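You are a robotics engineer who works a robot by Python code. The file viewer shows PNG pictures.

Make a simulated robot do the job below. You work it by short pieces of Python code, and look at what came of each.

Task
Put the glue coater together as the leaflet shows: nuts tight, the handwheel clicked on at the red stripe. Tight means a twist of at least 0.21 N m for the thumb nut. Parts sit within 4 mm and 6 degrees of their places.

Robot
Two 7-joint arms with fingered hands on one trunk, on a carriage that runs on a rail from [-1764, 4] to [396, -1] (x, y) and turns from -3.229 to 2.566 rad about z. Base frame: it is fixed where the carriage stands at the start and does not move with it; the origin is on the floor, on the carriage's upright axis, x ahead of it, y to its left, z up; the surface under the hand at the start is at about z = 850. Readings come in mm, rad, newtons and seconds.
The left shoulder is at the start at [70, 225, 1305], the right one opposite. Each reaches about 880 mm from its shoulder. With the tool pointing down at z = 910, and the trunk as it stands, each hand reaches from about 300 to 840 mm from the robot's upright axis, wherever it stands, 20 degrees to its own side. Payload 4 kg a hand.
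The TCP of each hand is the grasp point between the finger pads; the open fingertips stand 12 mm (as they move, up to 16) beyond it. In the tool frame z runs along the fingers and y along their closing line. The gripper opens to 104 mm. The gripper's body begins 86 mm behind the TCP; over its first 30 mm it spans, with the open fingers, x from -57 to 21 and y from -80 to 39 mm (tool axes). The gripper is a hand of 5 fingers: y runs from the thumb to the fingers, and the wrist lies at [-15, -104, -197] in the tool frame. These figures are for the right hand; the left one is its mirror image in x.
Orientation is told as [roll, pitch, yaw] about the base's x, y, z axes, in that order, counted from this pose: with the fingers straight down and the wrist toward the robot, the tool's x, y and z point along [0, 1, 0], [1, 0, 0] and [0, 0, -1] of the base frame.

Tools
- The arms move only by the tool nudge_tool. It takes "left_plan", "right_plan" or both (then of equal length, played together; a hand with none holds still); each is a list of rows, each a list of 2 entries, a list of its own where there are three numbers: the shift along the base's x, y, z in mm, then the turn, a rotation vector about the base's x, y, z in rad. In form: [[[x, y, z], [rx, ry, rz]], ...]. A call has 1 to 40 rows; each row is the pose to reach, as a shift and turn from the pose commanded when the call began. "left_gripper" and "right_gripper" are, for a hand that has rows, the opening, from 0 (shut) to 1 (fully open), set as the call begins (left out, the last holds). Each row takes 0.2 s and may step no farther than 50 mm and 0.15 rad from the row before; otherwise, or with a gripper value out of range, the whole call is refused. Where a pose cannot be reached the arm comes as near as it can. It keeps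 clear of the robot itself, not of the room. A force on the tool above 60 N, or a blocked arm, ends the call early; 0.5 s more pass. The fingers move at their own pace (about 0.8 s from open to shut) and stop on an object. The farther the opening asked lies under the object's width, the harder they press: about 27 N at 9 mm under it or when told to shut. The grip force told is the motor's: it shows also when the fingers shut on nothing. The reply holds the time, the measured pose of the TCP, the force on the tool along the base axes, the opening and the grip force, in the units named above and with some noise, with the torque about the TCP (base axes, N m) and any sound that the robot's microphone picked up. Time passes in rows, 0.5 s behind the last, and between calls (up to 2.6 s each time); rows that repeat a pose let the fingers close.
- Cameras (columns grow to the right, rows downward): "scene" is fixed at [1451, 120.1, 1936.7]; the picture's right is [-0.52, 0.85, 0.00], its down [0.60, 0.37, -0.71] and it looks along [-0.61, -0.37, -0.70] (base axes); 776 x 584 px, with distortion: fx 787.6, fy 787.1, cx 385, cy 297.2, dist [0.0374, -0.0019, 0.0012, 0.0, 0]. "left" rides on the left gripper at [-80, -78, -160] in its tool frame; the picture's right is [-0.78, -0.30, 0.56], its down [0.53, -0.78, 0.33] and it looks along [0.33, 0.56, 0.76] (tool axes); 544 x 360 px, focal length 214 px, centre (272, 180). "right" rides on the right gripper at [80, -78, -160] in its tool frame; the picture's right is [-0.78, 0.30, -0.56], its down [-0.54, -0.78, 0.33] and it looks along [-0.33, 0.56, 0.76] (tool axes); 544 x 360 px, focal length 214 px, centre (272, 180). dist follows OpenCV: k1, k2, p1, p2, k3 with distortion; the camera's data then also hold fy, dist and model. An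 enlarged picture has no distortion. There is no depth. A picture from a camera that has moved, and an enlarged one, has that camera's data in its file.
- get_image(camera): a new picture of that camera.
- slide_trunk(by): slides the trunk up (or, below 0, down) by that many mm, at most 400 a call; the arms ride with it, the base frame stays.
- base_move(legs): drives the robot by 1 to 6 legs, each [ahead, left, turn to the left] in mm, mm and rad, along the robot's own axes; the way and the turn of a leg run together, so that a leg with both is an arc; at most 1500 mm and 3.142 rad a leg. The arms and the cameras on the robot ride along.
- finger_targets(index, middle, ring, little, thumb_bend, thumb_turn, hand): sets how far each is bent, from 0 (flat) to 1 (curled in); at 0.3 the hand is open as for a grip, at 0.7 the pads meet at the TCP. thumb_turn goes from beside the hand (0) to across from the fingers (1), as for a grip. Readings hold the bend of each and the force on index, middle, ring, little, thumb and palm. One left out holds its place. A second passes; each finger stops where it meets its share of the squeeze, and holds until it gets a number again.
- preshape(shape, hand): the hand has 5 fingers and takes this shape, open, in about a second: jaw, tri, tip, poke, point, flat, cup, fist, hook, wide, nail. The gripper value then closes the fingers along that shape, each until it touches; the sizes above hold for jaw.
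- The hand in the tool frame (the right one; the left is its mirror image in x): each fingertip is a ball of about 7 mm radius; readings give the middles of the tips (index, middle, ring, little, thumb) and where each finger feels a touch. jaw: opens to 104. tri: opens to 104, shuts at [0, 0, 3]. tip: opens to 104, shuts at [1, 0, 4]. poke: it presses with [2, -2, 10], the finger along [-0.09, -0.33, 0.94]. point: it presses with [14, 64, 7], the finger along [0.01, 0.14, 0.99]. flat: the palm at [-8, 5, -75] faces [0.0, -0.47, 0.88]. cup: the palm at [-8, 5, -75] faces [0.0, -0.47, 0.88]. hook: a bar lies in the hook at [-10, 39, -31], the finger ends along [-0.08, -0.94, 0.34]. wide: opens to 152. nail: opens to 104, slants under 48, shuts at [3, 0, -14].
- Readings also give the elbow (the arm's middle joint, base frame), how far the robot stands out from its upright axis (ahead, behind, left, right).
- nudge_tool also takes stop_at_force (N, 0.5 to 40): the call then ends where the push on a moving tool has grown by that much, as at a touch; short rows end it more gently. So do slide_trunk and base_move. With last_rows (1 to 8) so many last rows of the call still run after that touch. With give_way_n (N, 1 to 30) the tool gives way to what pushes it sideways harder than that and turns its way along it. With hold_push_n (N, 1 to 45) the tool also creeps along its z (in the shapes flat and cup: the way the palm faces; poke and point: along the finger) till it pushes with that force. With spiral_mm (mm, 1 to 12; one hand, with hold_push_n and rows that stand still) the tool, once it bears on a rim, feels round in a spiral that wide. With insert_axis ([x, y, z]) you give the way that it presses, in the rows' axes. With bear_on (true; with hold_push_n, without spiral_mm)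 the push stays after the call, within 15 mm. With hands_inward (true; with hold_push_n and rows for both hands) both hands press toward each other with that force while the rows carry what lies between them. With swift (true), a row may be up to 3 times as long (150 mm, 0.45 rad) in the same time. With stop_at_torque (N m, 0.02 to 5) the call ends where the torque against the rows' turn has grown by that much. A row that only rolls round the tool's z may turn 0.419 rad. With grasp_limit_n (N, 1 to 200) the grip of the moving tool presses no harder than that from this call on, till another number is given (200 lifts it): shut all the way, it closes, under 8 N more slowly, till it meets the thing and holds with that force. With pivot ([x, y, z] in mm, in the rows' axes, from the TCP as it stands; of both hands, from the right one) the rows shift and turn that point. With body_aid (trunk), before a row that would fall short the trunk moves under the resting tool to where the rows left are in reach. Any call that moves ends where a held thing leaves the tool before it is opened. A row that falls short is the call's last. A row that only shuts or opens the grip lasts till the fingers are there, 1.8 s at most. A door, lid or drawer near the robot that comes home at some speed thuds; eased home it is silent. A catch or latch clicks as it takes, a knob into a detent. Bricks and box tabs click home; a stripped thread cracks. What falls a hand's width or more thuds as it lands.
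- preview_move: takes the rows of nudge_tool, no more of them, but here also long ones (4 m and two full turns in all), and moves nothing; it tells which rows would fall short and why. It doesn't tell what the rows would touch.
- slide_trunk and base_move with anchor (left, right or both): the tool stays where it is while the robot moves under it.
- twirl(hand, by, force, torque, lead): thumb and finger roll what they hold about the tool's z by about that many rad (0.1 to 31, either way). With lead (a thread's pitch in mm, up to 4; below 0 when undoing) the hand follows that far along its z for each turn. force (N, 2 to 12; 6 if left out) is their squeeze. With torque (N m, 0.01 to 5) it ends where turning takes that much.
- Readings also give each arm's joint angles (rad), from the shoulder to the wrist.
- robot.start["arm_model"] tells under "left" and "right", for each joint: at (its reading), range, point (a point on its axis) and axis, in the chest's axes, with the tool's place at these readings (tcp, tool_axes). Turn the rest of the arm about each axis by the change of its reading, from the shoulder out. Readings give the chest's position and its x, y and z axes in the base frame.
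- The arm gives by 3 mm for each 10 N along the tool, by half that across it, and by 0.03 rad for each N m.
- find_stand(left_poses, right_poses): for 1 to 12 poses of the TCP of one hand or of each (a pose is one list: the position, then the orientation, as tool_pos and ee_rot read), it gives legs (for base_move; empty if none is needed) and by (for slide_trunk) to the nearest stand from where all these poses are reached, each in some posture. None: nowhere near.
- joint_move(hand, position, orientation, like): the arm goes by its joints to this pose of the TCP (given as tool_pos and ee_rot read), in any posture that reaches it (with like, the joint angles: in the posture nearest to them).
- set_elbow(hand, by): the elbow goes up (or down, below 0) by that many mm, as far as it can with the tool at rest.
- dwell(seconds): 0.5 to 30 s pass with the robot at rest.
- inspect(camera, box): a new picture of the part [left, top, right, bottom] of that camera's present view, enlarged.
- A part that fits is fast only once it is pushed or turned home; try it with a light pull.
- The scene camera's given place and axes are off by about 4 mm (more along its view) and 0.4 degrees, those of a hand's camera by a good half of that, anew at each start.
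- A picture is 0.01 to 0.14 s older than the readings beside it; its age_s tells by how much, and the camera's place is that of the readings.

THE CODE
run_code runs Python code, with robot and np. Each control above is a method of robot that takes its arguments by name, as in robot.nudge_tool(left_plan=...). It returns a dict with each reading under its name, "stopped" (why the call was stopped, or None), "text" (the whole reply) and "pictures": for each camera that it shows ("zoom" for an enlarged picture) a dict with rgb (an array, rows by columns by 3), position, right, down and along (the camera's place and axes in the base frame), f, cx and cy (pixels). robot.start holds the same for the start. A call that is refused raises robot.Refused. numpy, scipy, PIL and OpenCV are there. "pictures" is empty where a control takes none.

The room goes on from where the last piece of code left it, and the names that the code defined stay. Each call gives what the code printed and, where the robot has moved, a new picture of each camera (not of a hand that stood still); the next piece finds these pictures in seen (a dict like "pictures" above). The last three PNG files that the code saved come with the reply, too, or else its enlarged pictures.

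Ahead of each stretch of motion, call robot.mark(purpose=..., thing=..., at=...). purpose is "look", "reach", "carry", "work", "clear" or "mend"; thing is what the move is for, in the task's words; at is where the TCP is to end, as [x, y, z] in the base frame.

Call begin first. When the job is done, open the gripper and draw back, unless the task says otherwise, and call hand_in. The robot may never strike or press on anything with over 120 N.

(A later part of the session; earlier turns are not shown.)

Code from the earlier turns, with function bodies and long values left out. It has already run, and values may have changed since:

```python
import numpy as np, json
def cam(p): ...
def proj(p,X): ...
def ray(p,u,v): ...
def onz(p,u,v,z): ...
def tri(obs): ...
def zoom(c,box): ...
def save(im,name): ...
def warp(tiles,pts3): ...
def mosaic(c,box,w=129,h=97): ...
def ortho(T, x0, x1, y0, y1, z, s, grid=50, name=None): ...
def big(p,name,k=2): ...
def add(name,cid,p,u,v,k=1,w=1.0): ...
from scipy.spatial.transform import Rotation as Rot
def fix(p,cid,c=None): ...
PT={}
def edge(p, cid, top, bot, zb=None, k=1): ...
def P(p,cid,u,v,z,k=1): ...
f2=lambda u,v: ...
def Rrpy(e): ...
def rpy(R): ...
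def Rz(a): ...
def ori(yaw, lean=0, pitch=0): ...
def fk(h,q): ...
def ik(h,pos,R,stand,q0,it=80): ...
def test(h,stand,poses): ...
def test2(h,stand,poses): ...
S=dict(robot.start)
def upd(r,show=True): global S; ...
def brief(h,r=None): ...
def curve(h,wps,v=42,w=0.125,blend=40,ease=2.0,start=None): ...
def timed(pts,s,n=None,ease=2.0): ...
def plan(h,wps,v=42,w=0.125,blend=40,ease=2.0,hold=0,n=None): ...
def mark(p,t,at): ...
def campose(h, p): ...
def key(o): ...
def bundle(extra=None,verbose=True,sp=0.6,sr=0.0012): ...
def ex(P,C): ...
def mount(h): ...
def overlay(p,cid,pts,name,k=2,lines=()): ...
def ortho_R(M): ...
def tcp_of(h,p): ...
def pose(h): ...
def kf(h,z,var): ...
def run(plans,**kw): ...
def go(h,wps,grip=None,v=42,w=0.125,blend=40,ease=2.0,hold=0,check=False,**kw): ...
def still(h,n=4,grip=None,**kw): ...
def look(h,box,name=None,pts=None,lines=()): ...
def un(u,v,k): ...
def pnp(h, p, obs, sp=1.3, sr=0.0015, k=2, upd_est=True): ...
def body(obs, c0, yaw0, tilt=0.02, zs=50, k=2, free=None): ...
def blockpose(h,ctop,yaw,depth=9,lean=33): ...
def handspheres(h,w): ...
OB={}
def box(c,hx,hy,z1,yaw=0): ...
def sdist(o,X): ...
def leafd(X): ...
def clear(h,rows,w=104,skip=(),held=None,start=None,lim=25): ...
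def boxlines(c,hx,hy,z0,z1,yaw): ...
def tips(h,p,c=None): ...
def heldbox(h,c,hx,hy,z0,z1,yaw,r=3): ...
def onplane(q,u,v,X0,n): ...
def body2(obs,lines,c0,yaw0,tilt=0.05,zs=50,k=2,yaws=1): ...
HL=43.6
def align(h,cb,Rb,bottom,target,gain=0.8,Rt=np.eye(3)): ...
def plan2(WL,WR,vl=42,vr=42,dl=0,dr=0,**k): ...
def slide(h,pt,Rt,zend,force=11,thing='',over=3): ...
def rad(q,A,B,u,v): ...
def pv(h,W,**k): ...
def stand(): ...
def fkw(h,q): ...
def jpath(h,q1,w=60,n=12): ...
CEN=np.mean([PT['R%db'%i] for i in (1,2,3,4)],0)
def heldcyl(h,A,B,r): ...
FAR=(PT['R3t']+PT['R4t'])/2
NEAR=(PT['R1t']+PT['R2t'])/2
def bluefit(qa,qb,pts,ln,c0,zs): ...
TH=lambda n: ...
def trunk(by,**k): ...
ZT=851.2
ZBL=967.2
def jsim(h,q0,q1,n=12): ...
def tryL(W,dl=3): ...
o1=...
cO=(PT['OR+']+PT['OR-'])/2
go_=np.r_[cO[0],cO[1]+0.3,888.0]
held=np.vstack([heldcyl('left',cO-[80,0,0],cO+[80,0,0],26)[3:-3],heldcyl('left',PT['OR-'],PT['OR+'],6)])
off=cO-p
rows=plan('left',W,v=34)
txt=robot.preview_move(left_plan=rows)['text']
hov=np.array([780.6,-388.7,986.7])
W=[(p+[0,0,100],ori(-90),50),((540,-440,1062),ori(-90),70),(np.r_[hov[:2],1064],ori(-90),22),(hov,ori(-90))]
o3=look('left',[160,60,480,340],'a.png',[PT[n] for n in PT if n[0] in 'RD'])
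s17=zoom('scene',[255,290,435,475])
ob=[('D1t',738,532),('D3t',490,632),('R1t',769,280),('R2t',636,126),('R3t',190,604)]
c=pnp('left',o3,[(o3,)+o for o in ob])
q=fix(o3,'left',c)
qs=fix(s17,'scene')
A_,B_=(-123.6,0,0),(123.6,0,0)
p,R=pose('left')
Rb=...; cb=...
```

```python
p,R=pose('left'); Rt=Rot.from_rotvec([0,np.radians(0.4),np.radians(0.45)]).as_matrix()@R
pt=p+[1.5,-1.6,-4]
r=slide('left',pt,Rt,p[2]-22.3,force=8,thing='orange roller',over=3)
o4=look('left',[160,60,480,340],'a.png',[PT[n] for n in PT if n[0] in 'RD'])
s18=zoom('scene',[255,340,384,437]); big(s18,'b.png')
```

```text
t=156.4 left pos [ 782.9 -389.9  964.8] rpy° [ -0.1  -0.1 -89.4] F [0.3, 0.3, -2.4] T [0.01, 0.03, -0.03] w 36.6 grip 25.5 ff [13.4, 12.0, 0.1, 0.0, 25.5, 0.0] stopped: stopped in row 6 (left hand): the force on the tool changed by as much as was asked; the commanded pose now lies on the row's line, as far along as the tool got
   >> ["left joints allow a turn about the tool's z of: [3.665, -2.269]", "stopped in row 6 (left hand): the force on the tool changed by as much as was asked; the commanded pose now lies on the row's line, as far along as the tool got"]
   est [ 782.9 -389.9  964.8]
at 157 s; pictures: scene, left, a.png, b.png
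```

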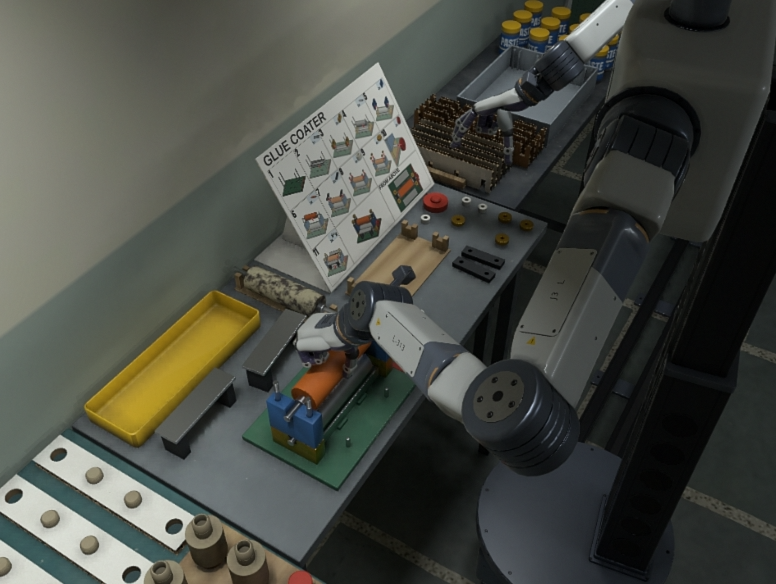

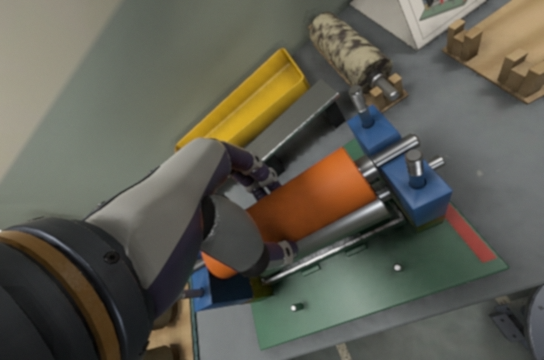

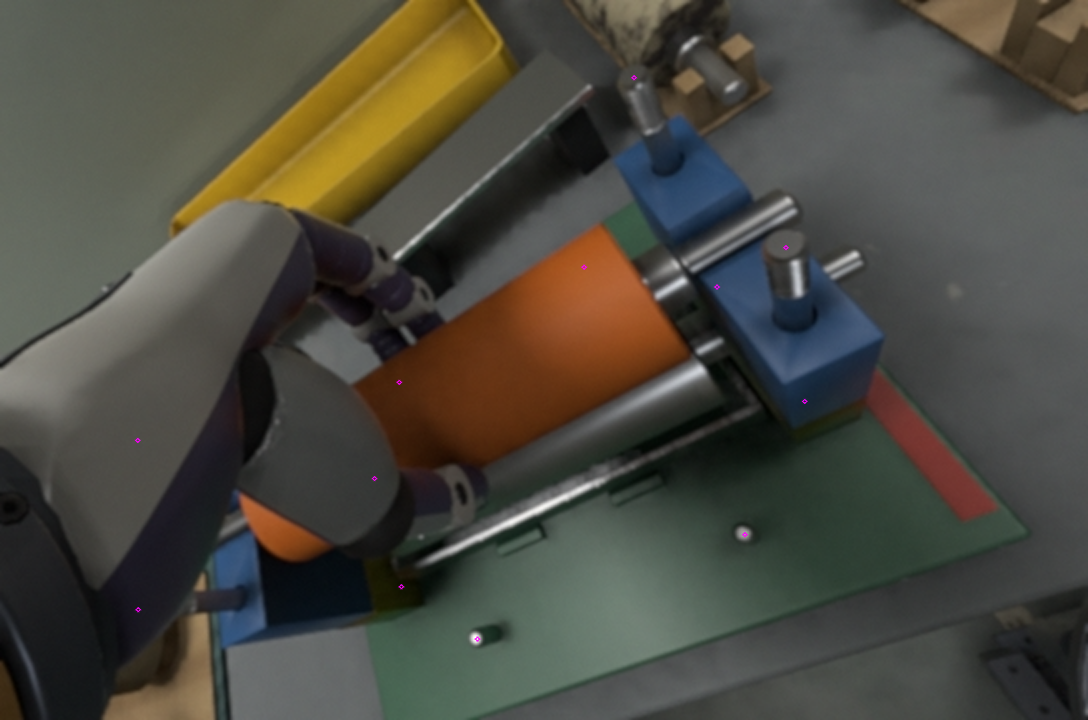

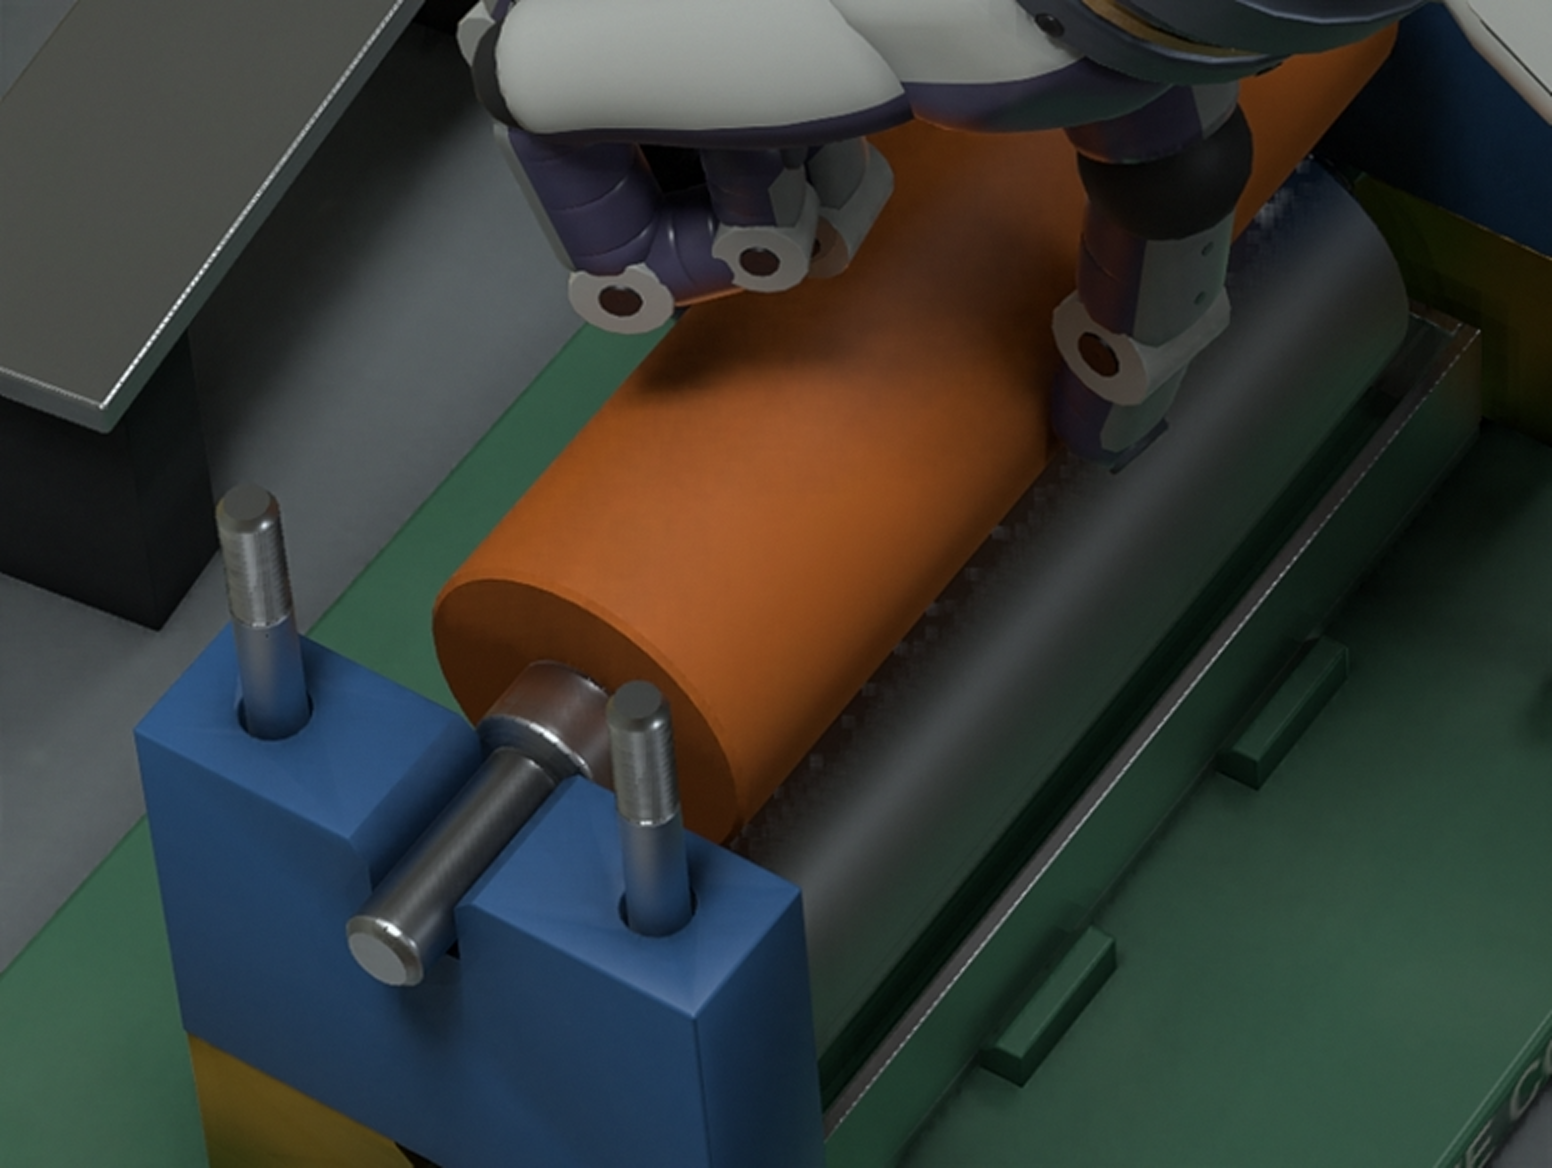

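```python
mark('clear','orange roller',[781,-389,965])
r=still('left',1,grip=0.66)
OB['orange']=box(CEN,80,26,986.5)
kf('left',tcp_of('left',o4)[0],1.1)
cK1=(PT['K1a']+PT['K1b'])/2; yK1=np.degrees(np.arctan2(*(PT['K1b']-PT['K1a'])[1::-1])); cK2=(PT['K2a']+PT['K2b'])/2; yK2=np.degrees(np.arctan2(*(PT['K2b']-PT['K2a'])[1::-1])); print(cK1,yK1,cK2,yK2)
OB['K1']=box(cK1,44,12,861.7,yK1); OB['K2']=box(cK2,44,12,861.7,yK2)
p,R=pose('left'); g=np.r_[cK1[:2],880]
W=[(p+[0,0,85],ori(-90),45),((560,-380,1045),ori(-92),100),(g+[15,0,70],ori(yK1),50),(g,ori(yK1))]
rows=plan('left',W,ease=3); clear('left',rows,100); txt=robot.preview_move(left_plan=rows)['text']; print(len(rows),txt[:200])
if 'every row' in txt:
    mark('reach','black strap',g)
    r=run({'left':(rows,0.97)}); print(S['left_fingertips'])
    p1=look('left',[160,100,440,330],'a.png',[PT[n] for n in PT if n[0] in 'KNS'],boxlines(cK1,43.6,12,ZT,861.7,yK1))
```

```text
t=158.4 left pos [ 782.2 -391.2  963.3] rpy° [ -0.1  -0.1 -89.4] F [0.1, 0.1, -0.9] T [-0.02, 0.01, 0.01] w 69.7 grip 0.1 ff [0.0, 0.1, 0.0, 0.1, 0.1, 0.1] stopped: None
   >> ["left joints allow a turn about the tool's z of: [3.665, -2.269]"]
   est [ 782.9 -389.9  964.8]
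[ 346.484 -341.438  861.665] -93.88909741938947 [ 303.374 -341.608  861.675] -88.95357248192391
clearance {'table': (16.8, 'row17.0', (-7, 57, 4)), 'cradle-': (2.4, 'row17.0', (-9, 62, -22)), 'orange': (11.3, 'row0.0', (27, 15, -45)), 'K1': (11.1, 'row17.0', (0, -57, 3)), 'K2': (19.2, 'row17.0', (-7, 57, 4))}
17 every row is in reach
left fingertips at the last pose, as now bent (base frame): [[336.0, -381.0, 876.0], [352.0, -383.0, 876.0], [372.0, -336.0, 935.0], [384.0, -335.0, 942.0], [350.0, -298.0, 877.0
t=162.6 left pos [ 345.3 -339.7  878.1] rpy° [ -0.5   0.1 -93.7] F [-0.4, 0.1, 0.6] T [0.02, 0.02, 0.01] w 101.1 grip 0.0 ff [0.0, 0.0, 0.0, 0.0, 0.0, 0.0] stopped: None
   >> ["left joints allow a turn about the tool's z of: [3.491, -0.698]"]
   est [ 345.8 -340.4  878.9]
[[-9.3, 57.1, 2.0], [7.8, 56.5, 4.1], [24.5, -7.6, -55.5], [36.4, -7.8, -62.1], [0.4, -58.0, 1.9]]
at 163 s; pictures: scene, left, a.png
```

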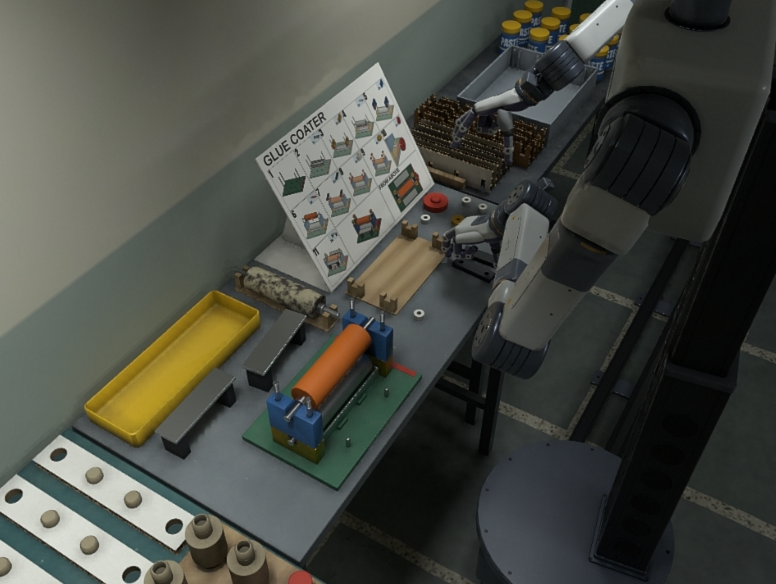

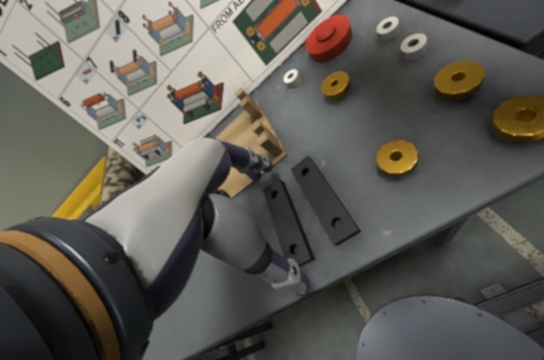

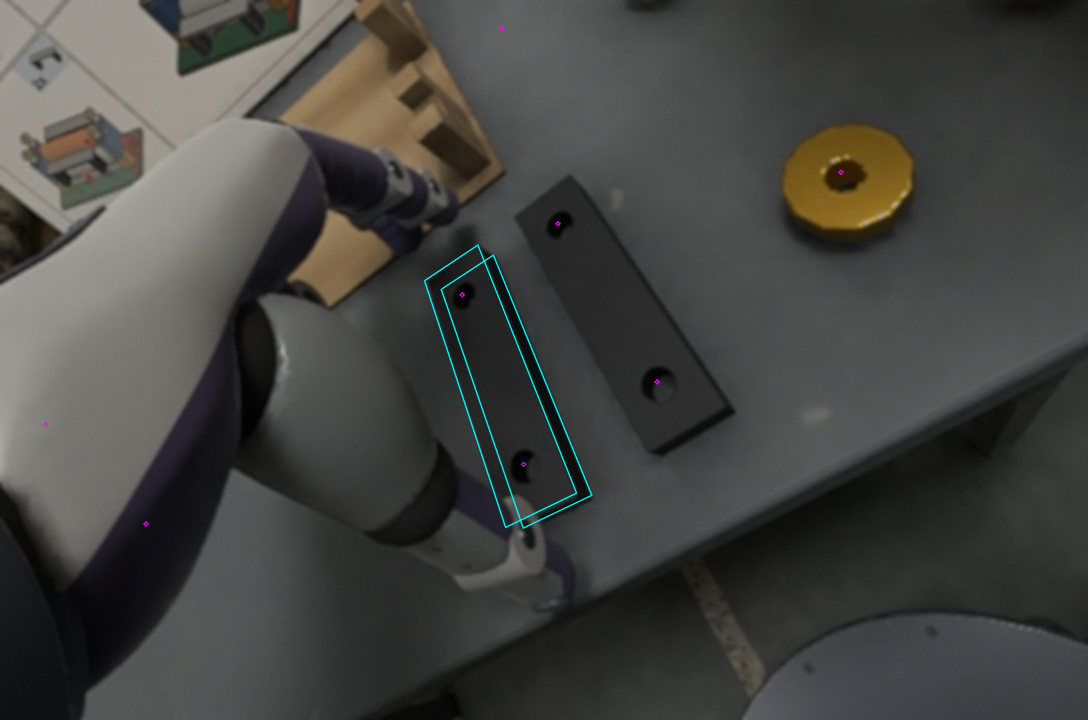

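```python
c=pnp('left',p1,[(p1,)+o for o in [('K1a',526,467),('K1b',464,295),('K2a',659,384),('K2b',559,224),('N0',845,174)]])
g=np.r_[cK1[0],cK1[1]+0.7,858]
mark('reach','black strap',g+[0,0,4])
r=go('left',[(g+[0,0,14],ori(yK1),3),(g,ori(yK1))],grip=0.915,v=4,ease=1,stop_at_force=2.5)
print(S['left_fingertips'])
p2=look('left',[160,100,440,330],'a.png',[PT[n] for n in PT if n[0] in 'KNS'],boxlines(cK1,43.6,12,ZT,861.7,yK1)); print(tcp_of('left',p2)[0])
```

```text
pnp [-0.6 -0.5  0.7] [-0.1 -0.2 -0.2] res [0.3 0.3 0.2 0.3 0.2] tcp [ 345.3 -340.7  878.2]
t=164.8 left pos [ 345.9 -340.3  862.1] rpy° [  0.3  -0.1 -94.1] F [-0.7, 0.6, 0.8] T [-0.05, -0.04, 0.0] w 95.7 grip 0.2 ff [0.0, 0.3, 0.0, 0.0, 0.0, 0.0] stopped: stopped in row 7 (left hand): the force on the tool changed by as much as was asked; the commanded pose now lies on the row's line, as far along as the tool got
   >> ["left joints allow a turn about the tool's z of: [1.571, -0.698]", "stopped in row 7 (left hand): the force on the tool changed by as much as was asked; the commanded pose now lies on the row's line, as far along as the tool got"]
   est [ 345.9 -340.3  862.1]
[[-8.7, 55.3, 3.8], [8.1, 55.0, 4.2], [24.5, -7.6, -55.5], [35.2, -8.1, -61.4], [0.8, -56.0, 3.1]]
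[ 345.915 -341.227  861.897]
at 165 s; pictures: scene, left, a.png
```

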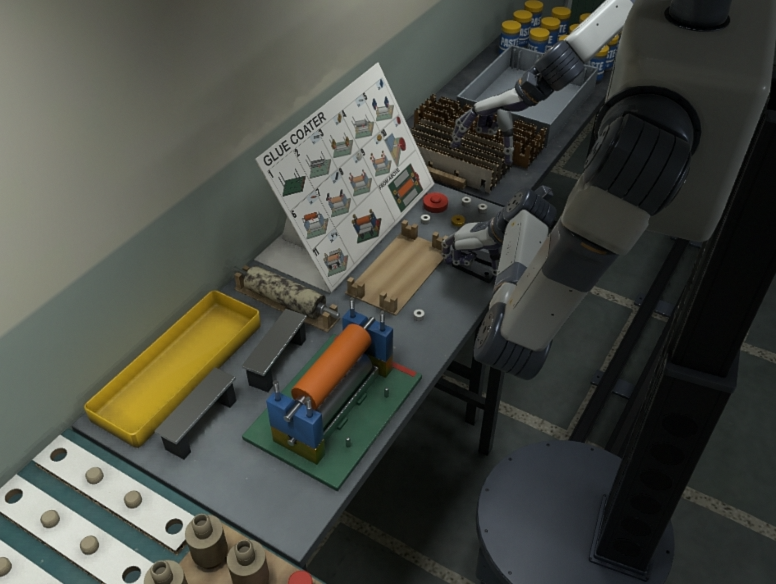

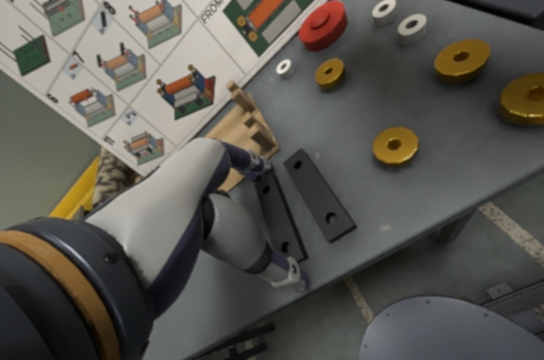

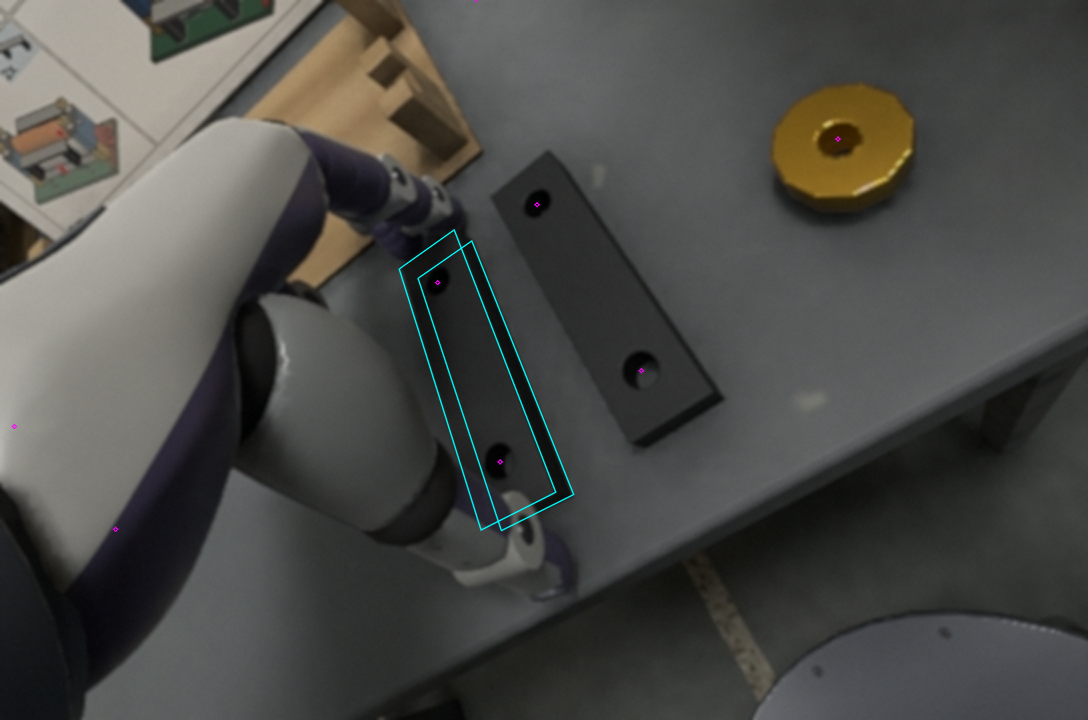

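```python
r=still('left',4,grip=0.0,grasp_limit_n=12); print(S['left_fingertips'])
p3=zoom('left',[230,160,350,270]); overlay(p3,'left',[PT['K1a'],PT['K1b'],PT['K2a'],PT['K2b']],'a.png')
held=heldbox('left',cK1,43.6,12,ZT,861.7,yK1); del OB['K1']
p,R=pose('left'); dR=Rz(np.radians(-90.05-yK1)); Rf=dR@R; off=dR@(cK1-p)
hov=np.r_[FAR[:2]-off[:2],FAR[2]+7+(p[2]-ZT)]; print(hov)
WL=[(p+[0,0,70],R,40),((600,-400,1052),Rf,120),(hov+[-20,0,18],Rf,20),(hov,Rf)]
g2_=np.r_[cK2[0],cK2[1]+1.0,880]
WR=[(g2_+[-10,0,75],ori(yK2),50),(g2_,ori(yK2))]
a=plan('left',WL,v=38); b=[[[0,0,0],[0,0,0]]]*7+plan('right',WR,v=34,ease=3); n=max(len(a),len(b)); a+=[a[-1]]*(n-len(a)); b+=[b[-1]]*(n-len(b))
clear('left',a,87,held=held,skip=('table',)); clear('right',b,95); print(robot.preview_move(left_plan=a,right_plan=b)['text'][:200])
pv('left',WL+[(hov-[0,0,52],Rf)]);
```

```text
t=168.4 left pos [ 346.1 -340.4  862.2] rpy° [  0.3  -0.1 -94.1] F [0.6, -0.6, 1.9] T [0.02, -0.02, -0.03] w 84.9 grip 12.4 ff [5.6, 6.3, 0.0, 0.0, 11.1, 0.0] stopped: None
   >> ["left joints allow a turn about the tool's z of: [1.571, -0.698]"]
   est [ 345.9 -340.3  862.1]
[[-8.6, 49.9, 4.0], [9.8, 50.9, 4.5], [25.5, -6.4, -61.8], [36.3, -8.6, -67.6], [-1.0, -47.9, 3.0]]
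[ 883.889 -386.283 1027.651]
clearance {'R3': (7.2, 'row19.0', 'held'), 'R4': (7.4, 'row19.0', 'held'), 'cradle-': (6.7, 'row0.0', (-9, 55, -22)), 'K2': (11.7, 'row0.0', (-7, 50, 4))}
clearance {'table': (16.8, 'row19.0', (7, 54, 4)), 'cradle-': (3.5, 'row19.0', (9, 59, -22)), 'K2': (9.2, 'row19.0', (-10, 54, 4))}
every row is in reach
left fingertips at the last pose, as now bent (base frame): [[878.0, -437.0, 1024.0], [895.0, -437.0, 1024.0], [911.0, -382.0, 1093.0], [923.0, -381.0, 1098.0], [885.0, -339.0, 1
19 every row is in reach
at 170 s; pictures: scene, left, a.png
```

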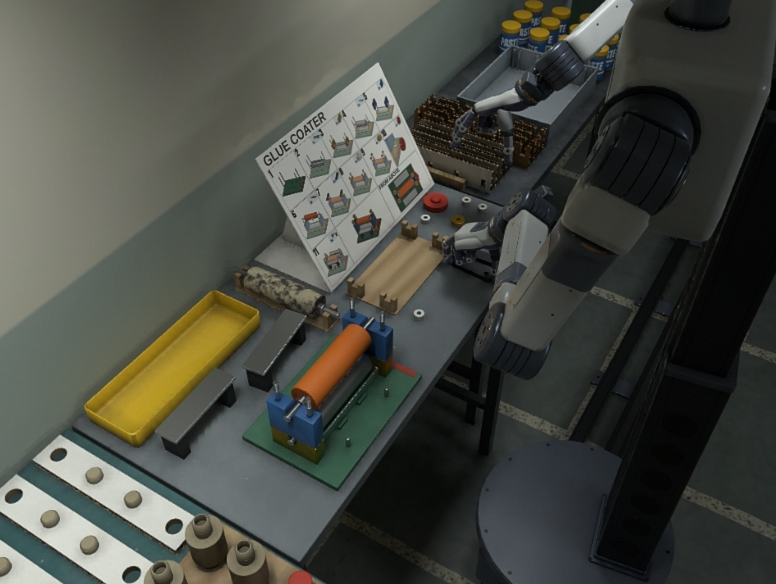

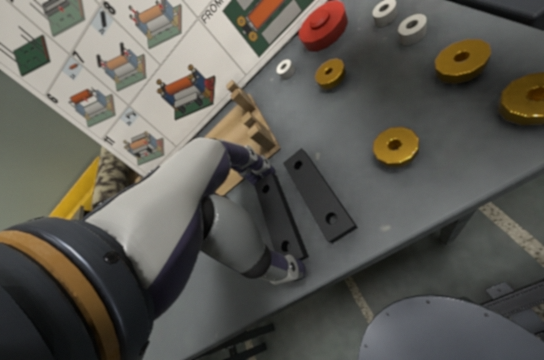

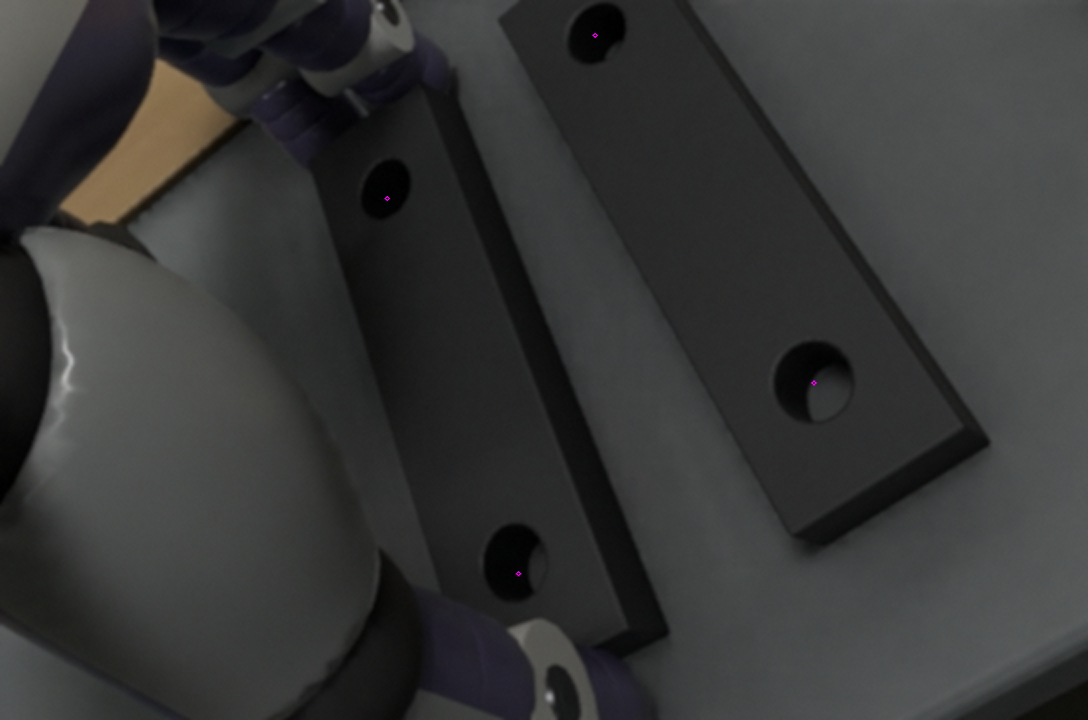

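```python
hov=hov+[0,1.2,0]
WL=[(p+[0,0,70],R,40),((600,-400,1052),Rf,120),(hov+[-20,0,18],Rf,20),(hov,Rf)]
a=plan('left',WL,v=38); b=[[[0,0,0],[0,0,0]]]*7+plan('right',WR,v=34,ease=3); n=max(len(a),len(b)); a+=[a[-1]]*(n-len(a)); b+=[b[-1]]*(n-len(b))
mark('carry','black strap',hov)
r=run({'left':(a,None),'right':(b,0.94)}); print(S['left_joint angles'],S['right_fingertips'])
p4=zoom('left',[230,160,350,270]); overlay(p4,'left',[PT['R3t'],PT['R4t']],'a.png')
p5=look('left',[200,90,460,340],'b.png',[PT[n] for n in PT if n[0] in 'RD'])
s19=zoom('scene',[240,350,369,447]); big(s19,'c.png')
```

```text
t=173.7 left pos [ 886.5 -384.3 1029. ] rpy° [  0.1   0.  -90.1] F [-0.1, 0.4, -0.9] T [-0.02, -0.01, 0.01] w 85.0 grip 12.2 ff [5.0, 5.3, 0.0, 0.0, 10.6, 0.0] stopped: None
   >> ["left joints allow a turn about the tool's z of: [0.0, -2.618]", "right joints allow a turn about the tool's z of: [1.571, -1.745]"]
   est [ 885.6 -384.6 1028.5]
t=173.7 right pos [ 302.7 -340.9  879.8] rpy° [ -0.1   0.3 -89.1] F [-0.1, -0.3, -1.4] T [0.02, -0.03, 0.0] w 95.2 grip 0.0 ff [0.1, 0.0, 0.0, 0.1, 0.0, 0.1] stopped: None
   >> ["left joints allow a turn about the tool's z of: [0.0, -2.618]", "right joints allow a turn about the tool's z of: [1.571, -1.745]"]
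   est [ 303.  -340.8  879.9]
[0.236, 1.527, -0.721, 1.957, 0.99, -0.541, 0.532] [[9.1, 56.0, 4.4], [-8.7, 55.7, 3.9], [-24.2, -6.7, -54.8], [-35.5, -7.7, -62.1], [-0.3, -56.8, 2.3]]
at 174 s; pictures: scene, right, left, a.png, b.png, c.png
```

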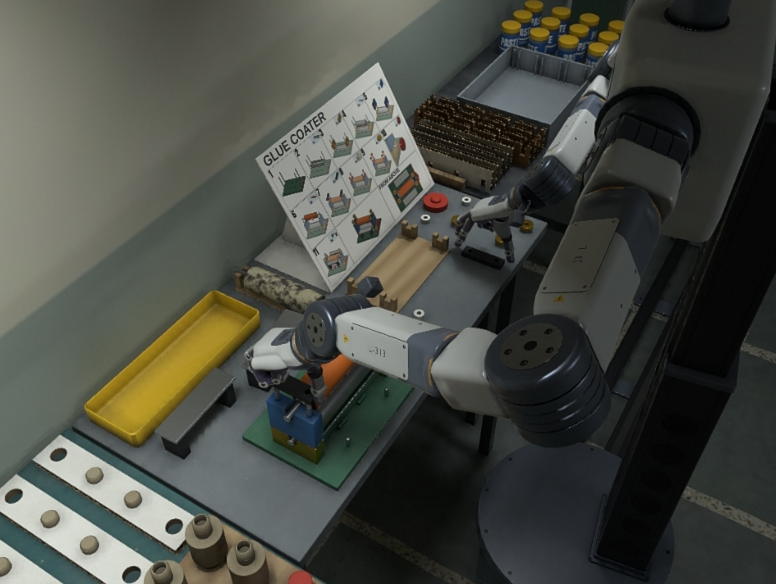

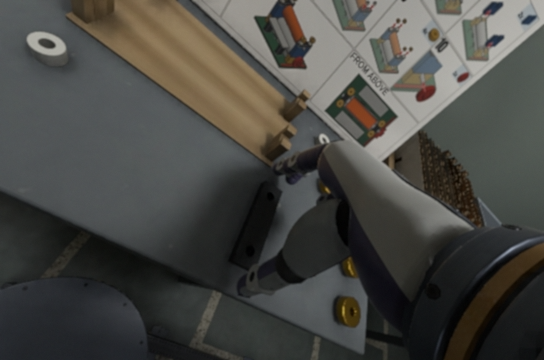

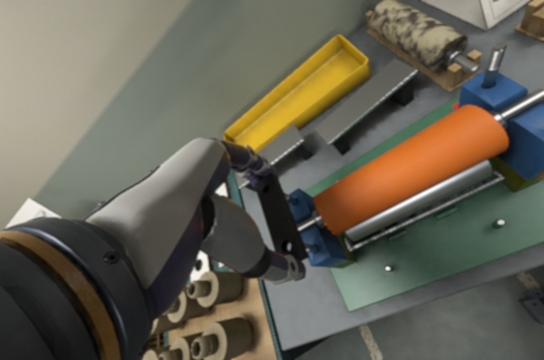

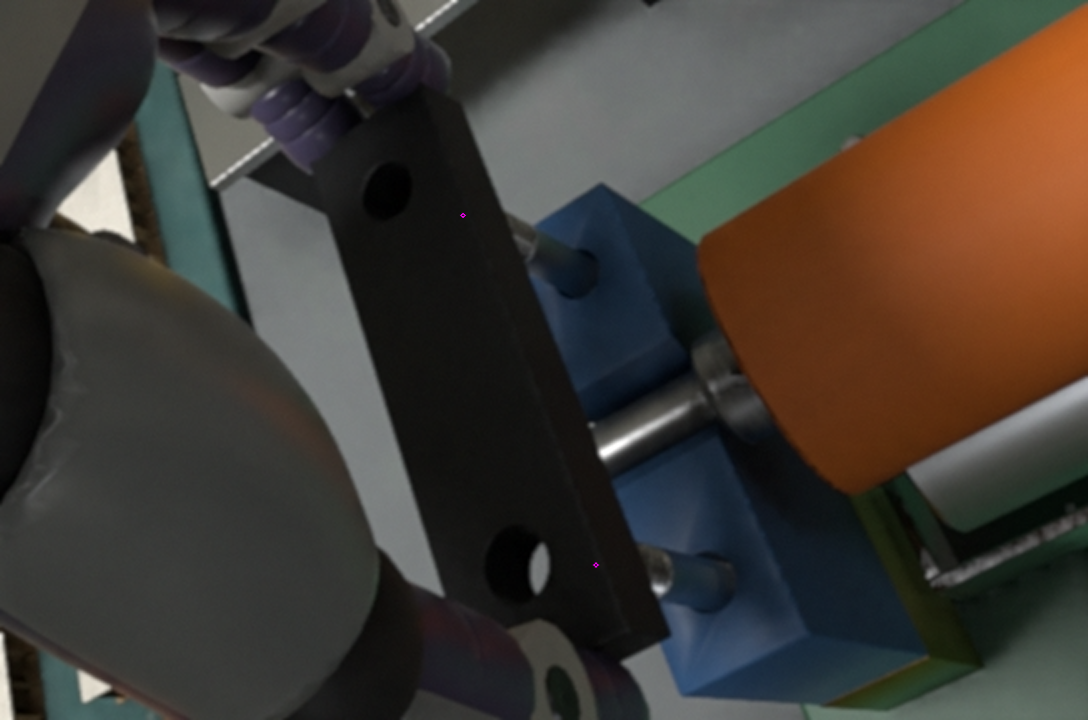

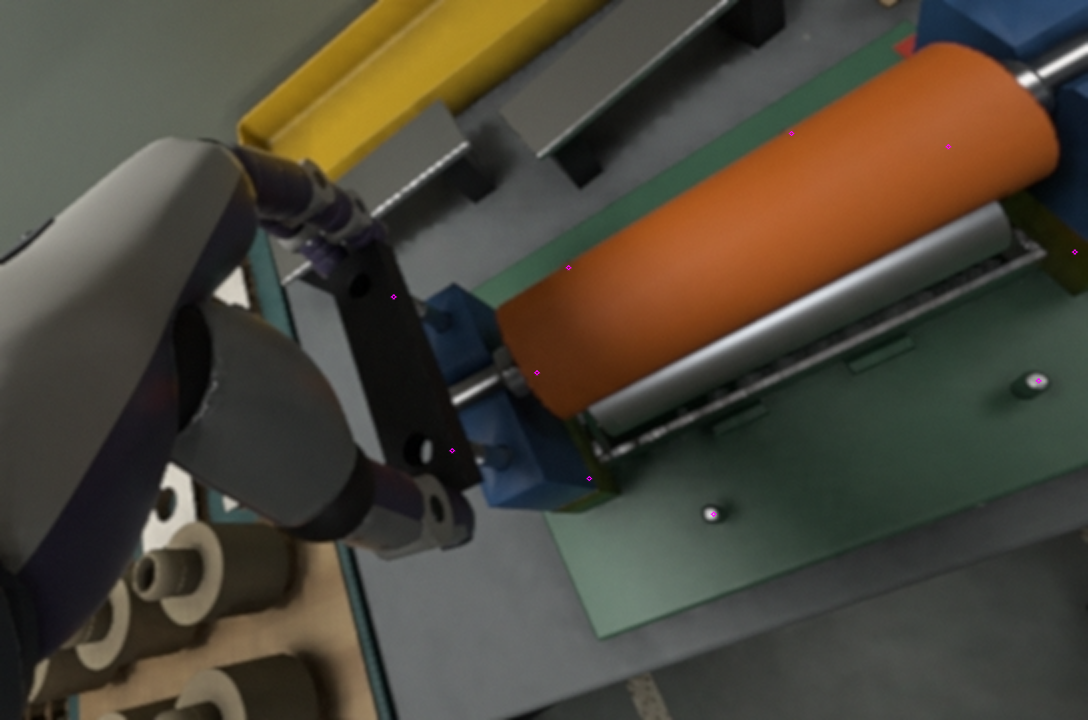

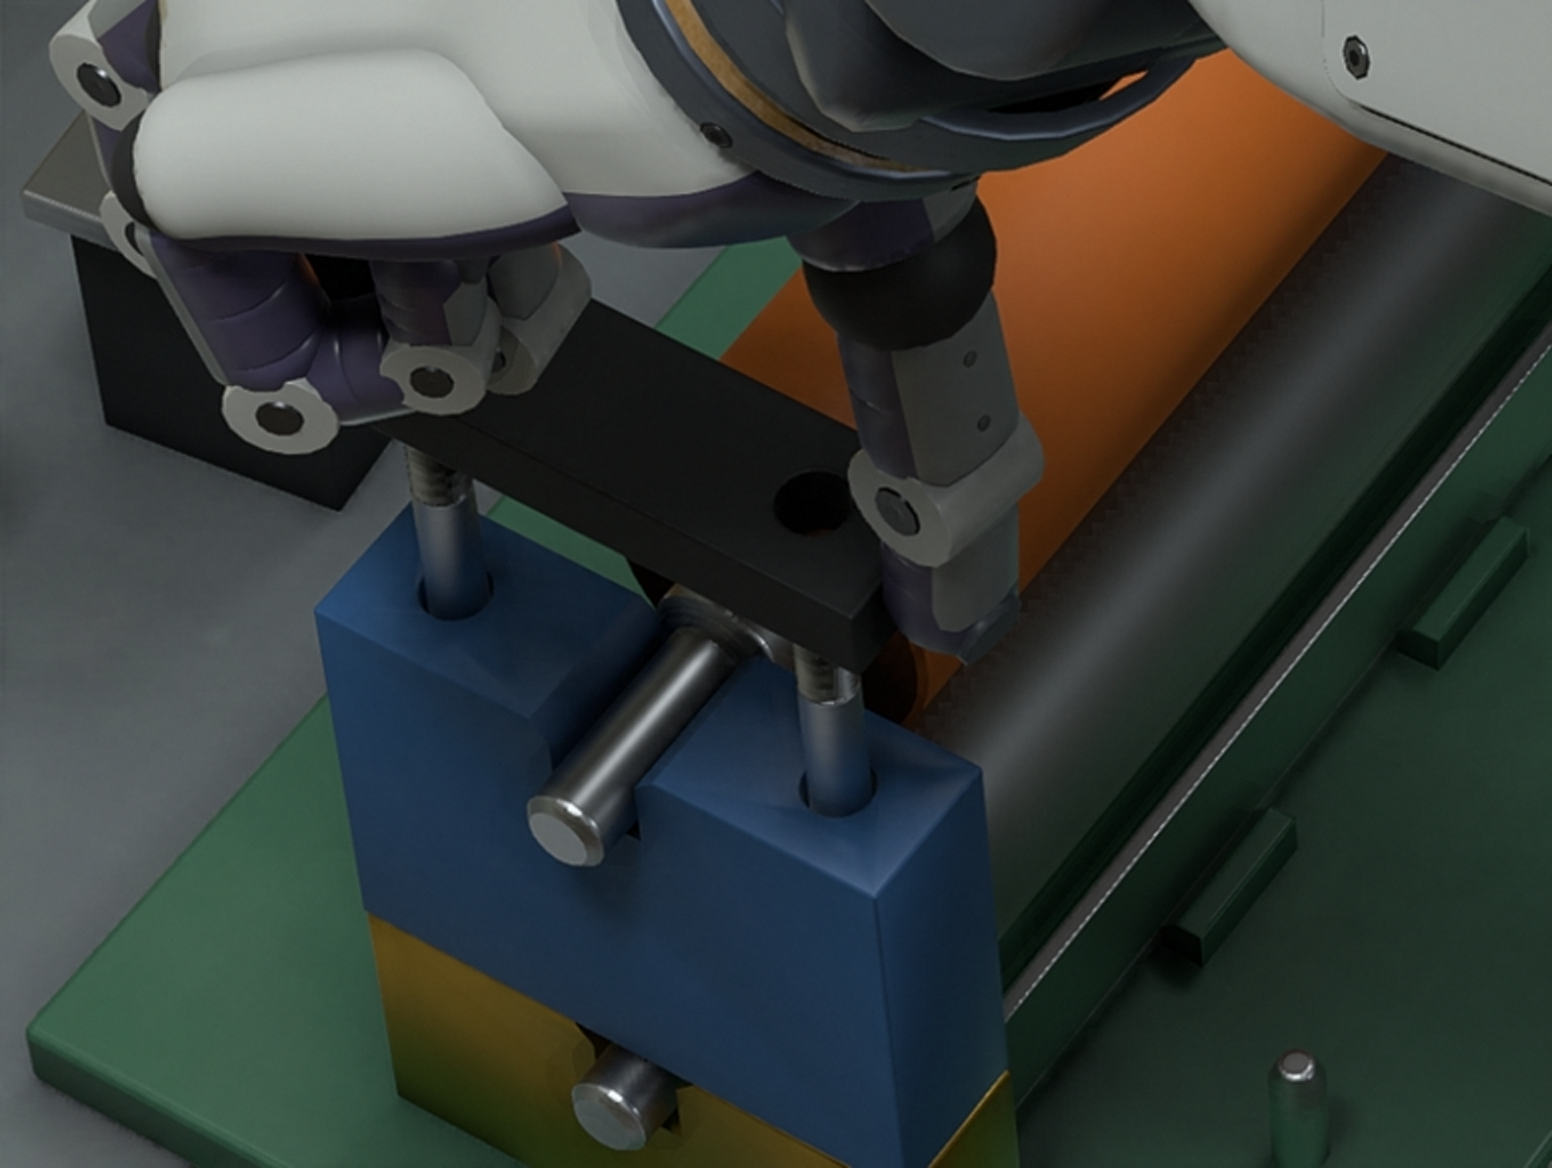

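```python
BL=lambda n:np.r_[PT[n][:2],ZBL]
c=pnp('left',p5,[(p5,'D1t',1036,380),(p5,'D3t',710,514),(p4,BL('R3t'),706,583),(p4,BL('R4t'),575,271),(p4,TH('R3t'),655,573)],upd_est=False)
q=fix(p4,'left',c); qs=fix(s19,'scene'); HK=10.4
cb,Rb=body2([(q,(0,-30,0),387,191),(q,(0,30,0),518,564),(q,(-12,HL,-HK),670,635),(q,(-12,HL,0),628,629),(qs,(0,30,0),812,502),(qs,(12,HL,0),852,618),(qs,(12,HL,-HK),856,675)],
 [(q,(12,-40,0),(12,40,0),328,215),(q,(12,-40,0),(12,40,0),442,590),(qs,(-12,-40,0),(-12,40,0),592,300),(qs,(12,-40,-HK),(12,40,-HK),625,555)],[884,-387,1028],0,zs=3)
print('hole bottoms',cb+Rb@[0,30,-HK],cb+Rb@[0,-30,-HK],'rods',PT['R3t'],PT['R4t'])
```

```text
pnp [1.6 1.1 1.1] [-0.2  0.4 -2.1] res [0.3 0.6 0.4 0.8 0.7] tcp [ 885.9 -384.5 1027.7]
body [ 885.9 -385.5 1027. ] tilt° [0.42 1.49] yaw° -0.24 sd [0.1 0.1 0.1] [0.2 0.7 0.1] res [ 0.4 -0.  -0.3 -0.1 -0.2 -0.3  0.2 -0.1  0.5  0.4 -0.3  0.2  0.2 -0.3 -0.2 -0.2  0.   0.1  0.   0.1 -0.1]
hole bottoms [ 885.744 -355.455 1016.83 ] [ 885.486 -415.453 1016.392] rods [ 884.575 -357.275 1009.775] [ 884.507 -417.474 1009.816]
at 174 s; pictures: none, as the robot has not moved
```

```python
pt,Rt,B=align('left',cb,Rb,[0,0,-HK],FAR+[0,0,2.5],gain=0.6,Rt=Rz(np.radians(-0.05))); print(pt,B)
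r=slide('left',pt,Rt,pt[2]+ZBL-FAR[2]-2.5,force=8,thing='black strap',over=1.5)
s20=zoom('scene',[240,350,369,447]); big(s20,'c.png')
q1_=look('right',[150,120,400,330],'a.png',[PT[n] for n in PT if n[0] in 'KNS'],boxlines(cK2,43.6,12,ZT,861.7,yK2))
```

```text
[ 884.344 -386.436 1024.218] [ 885.615 -385.454 1016.611]
t=176.7 left pos [ 885.1 -387.3  980.5] rpy° [  1.2  -0.3 -90. ] F [1.2, 1.0, 4.2] T [-0.02, 0.02, 0.01] w 85.6 grip 12.4 ff [4.9, 5.2, 0.0, 0.0, 11.2, 0.0] stopped: None
   >> ["left joints allow a turn about the tool's z of: [0.0, -2.618]"]
   est [ 884.7 -386.9  979.1]
at 177 s; pictures: scene, left, c.png, a.png
```

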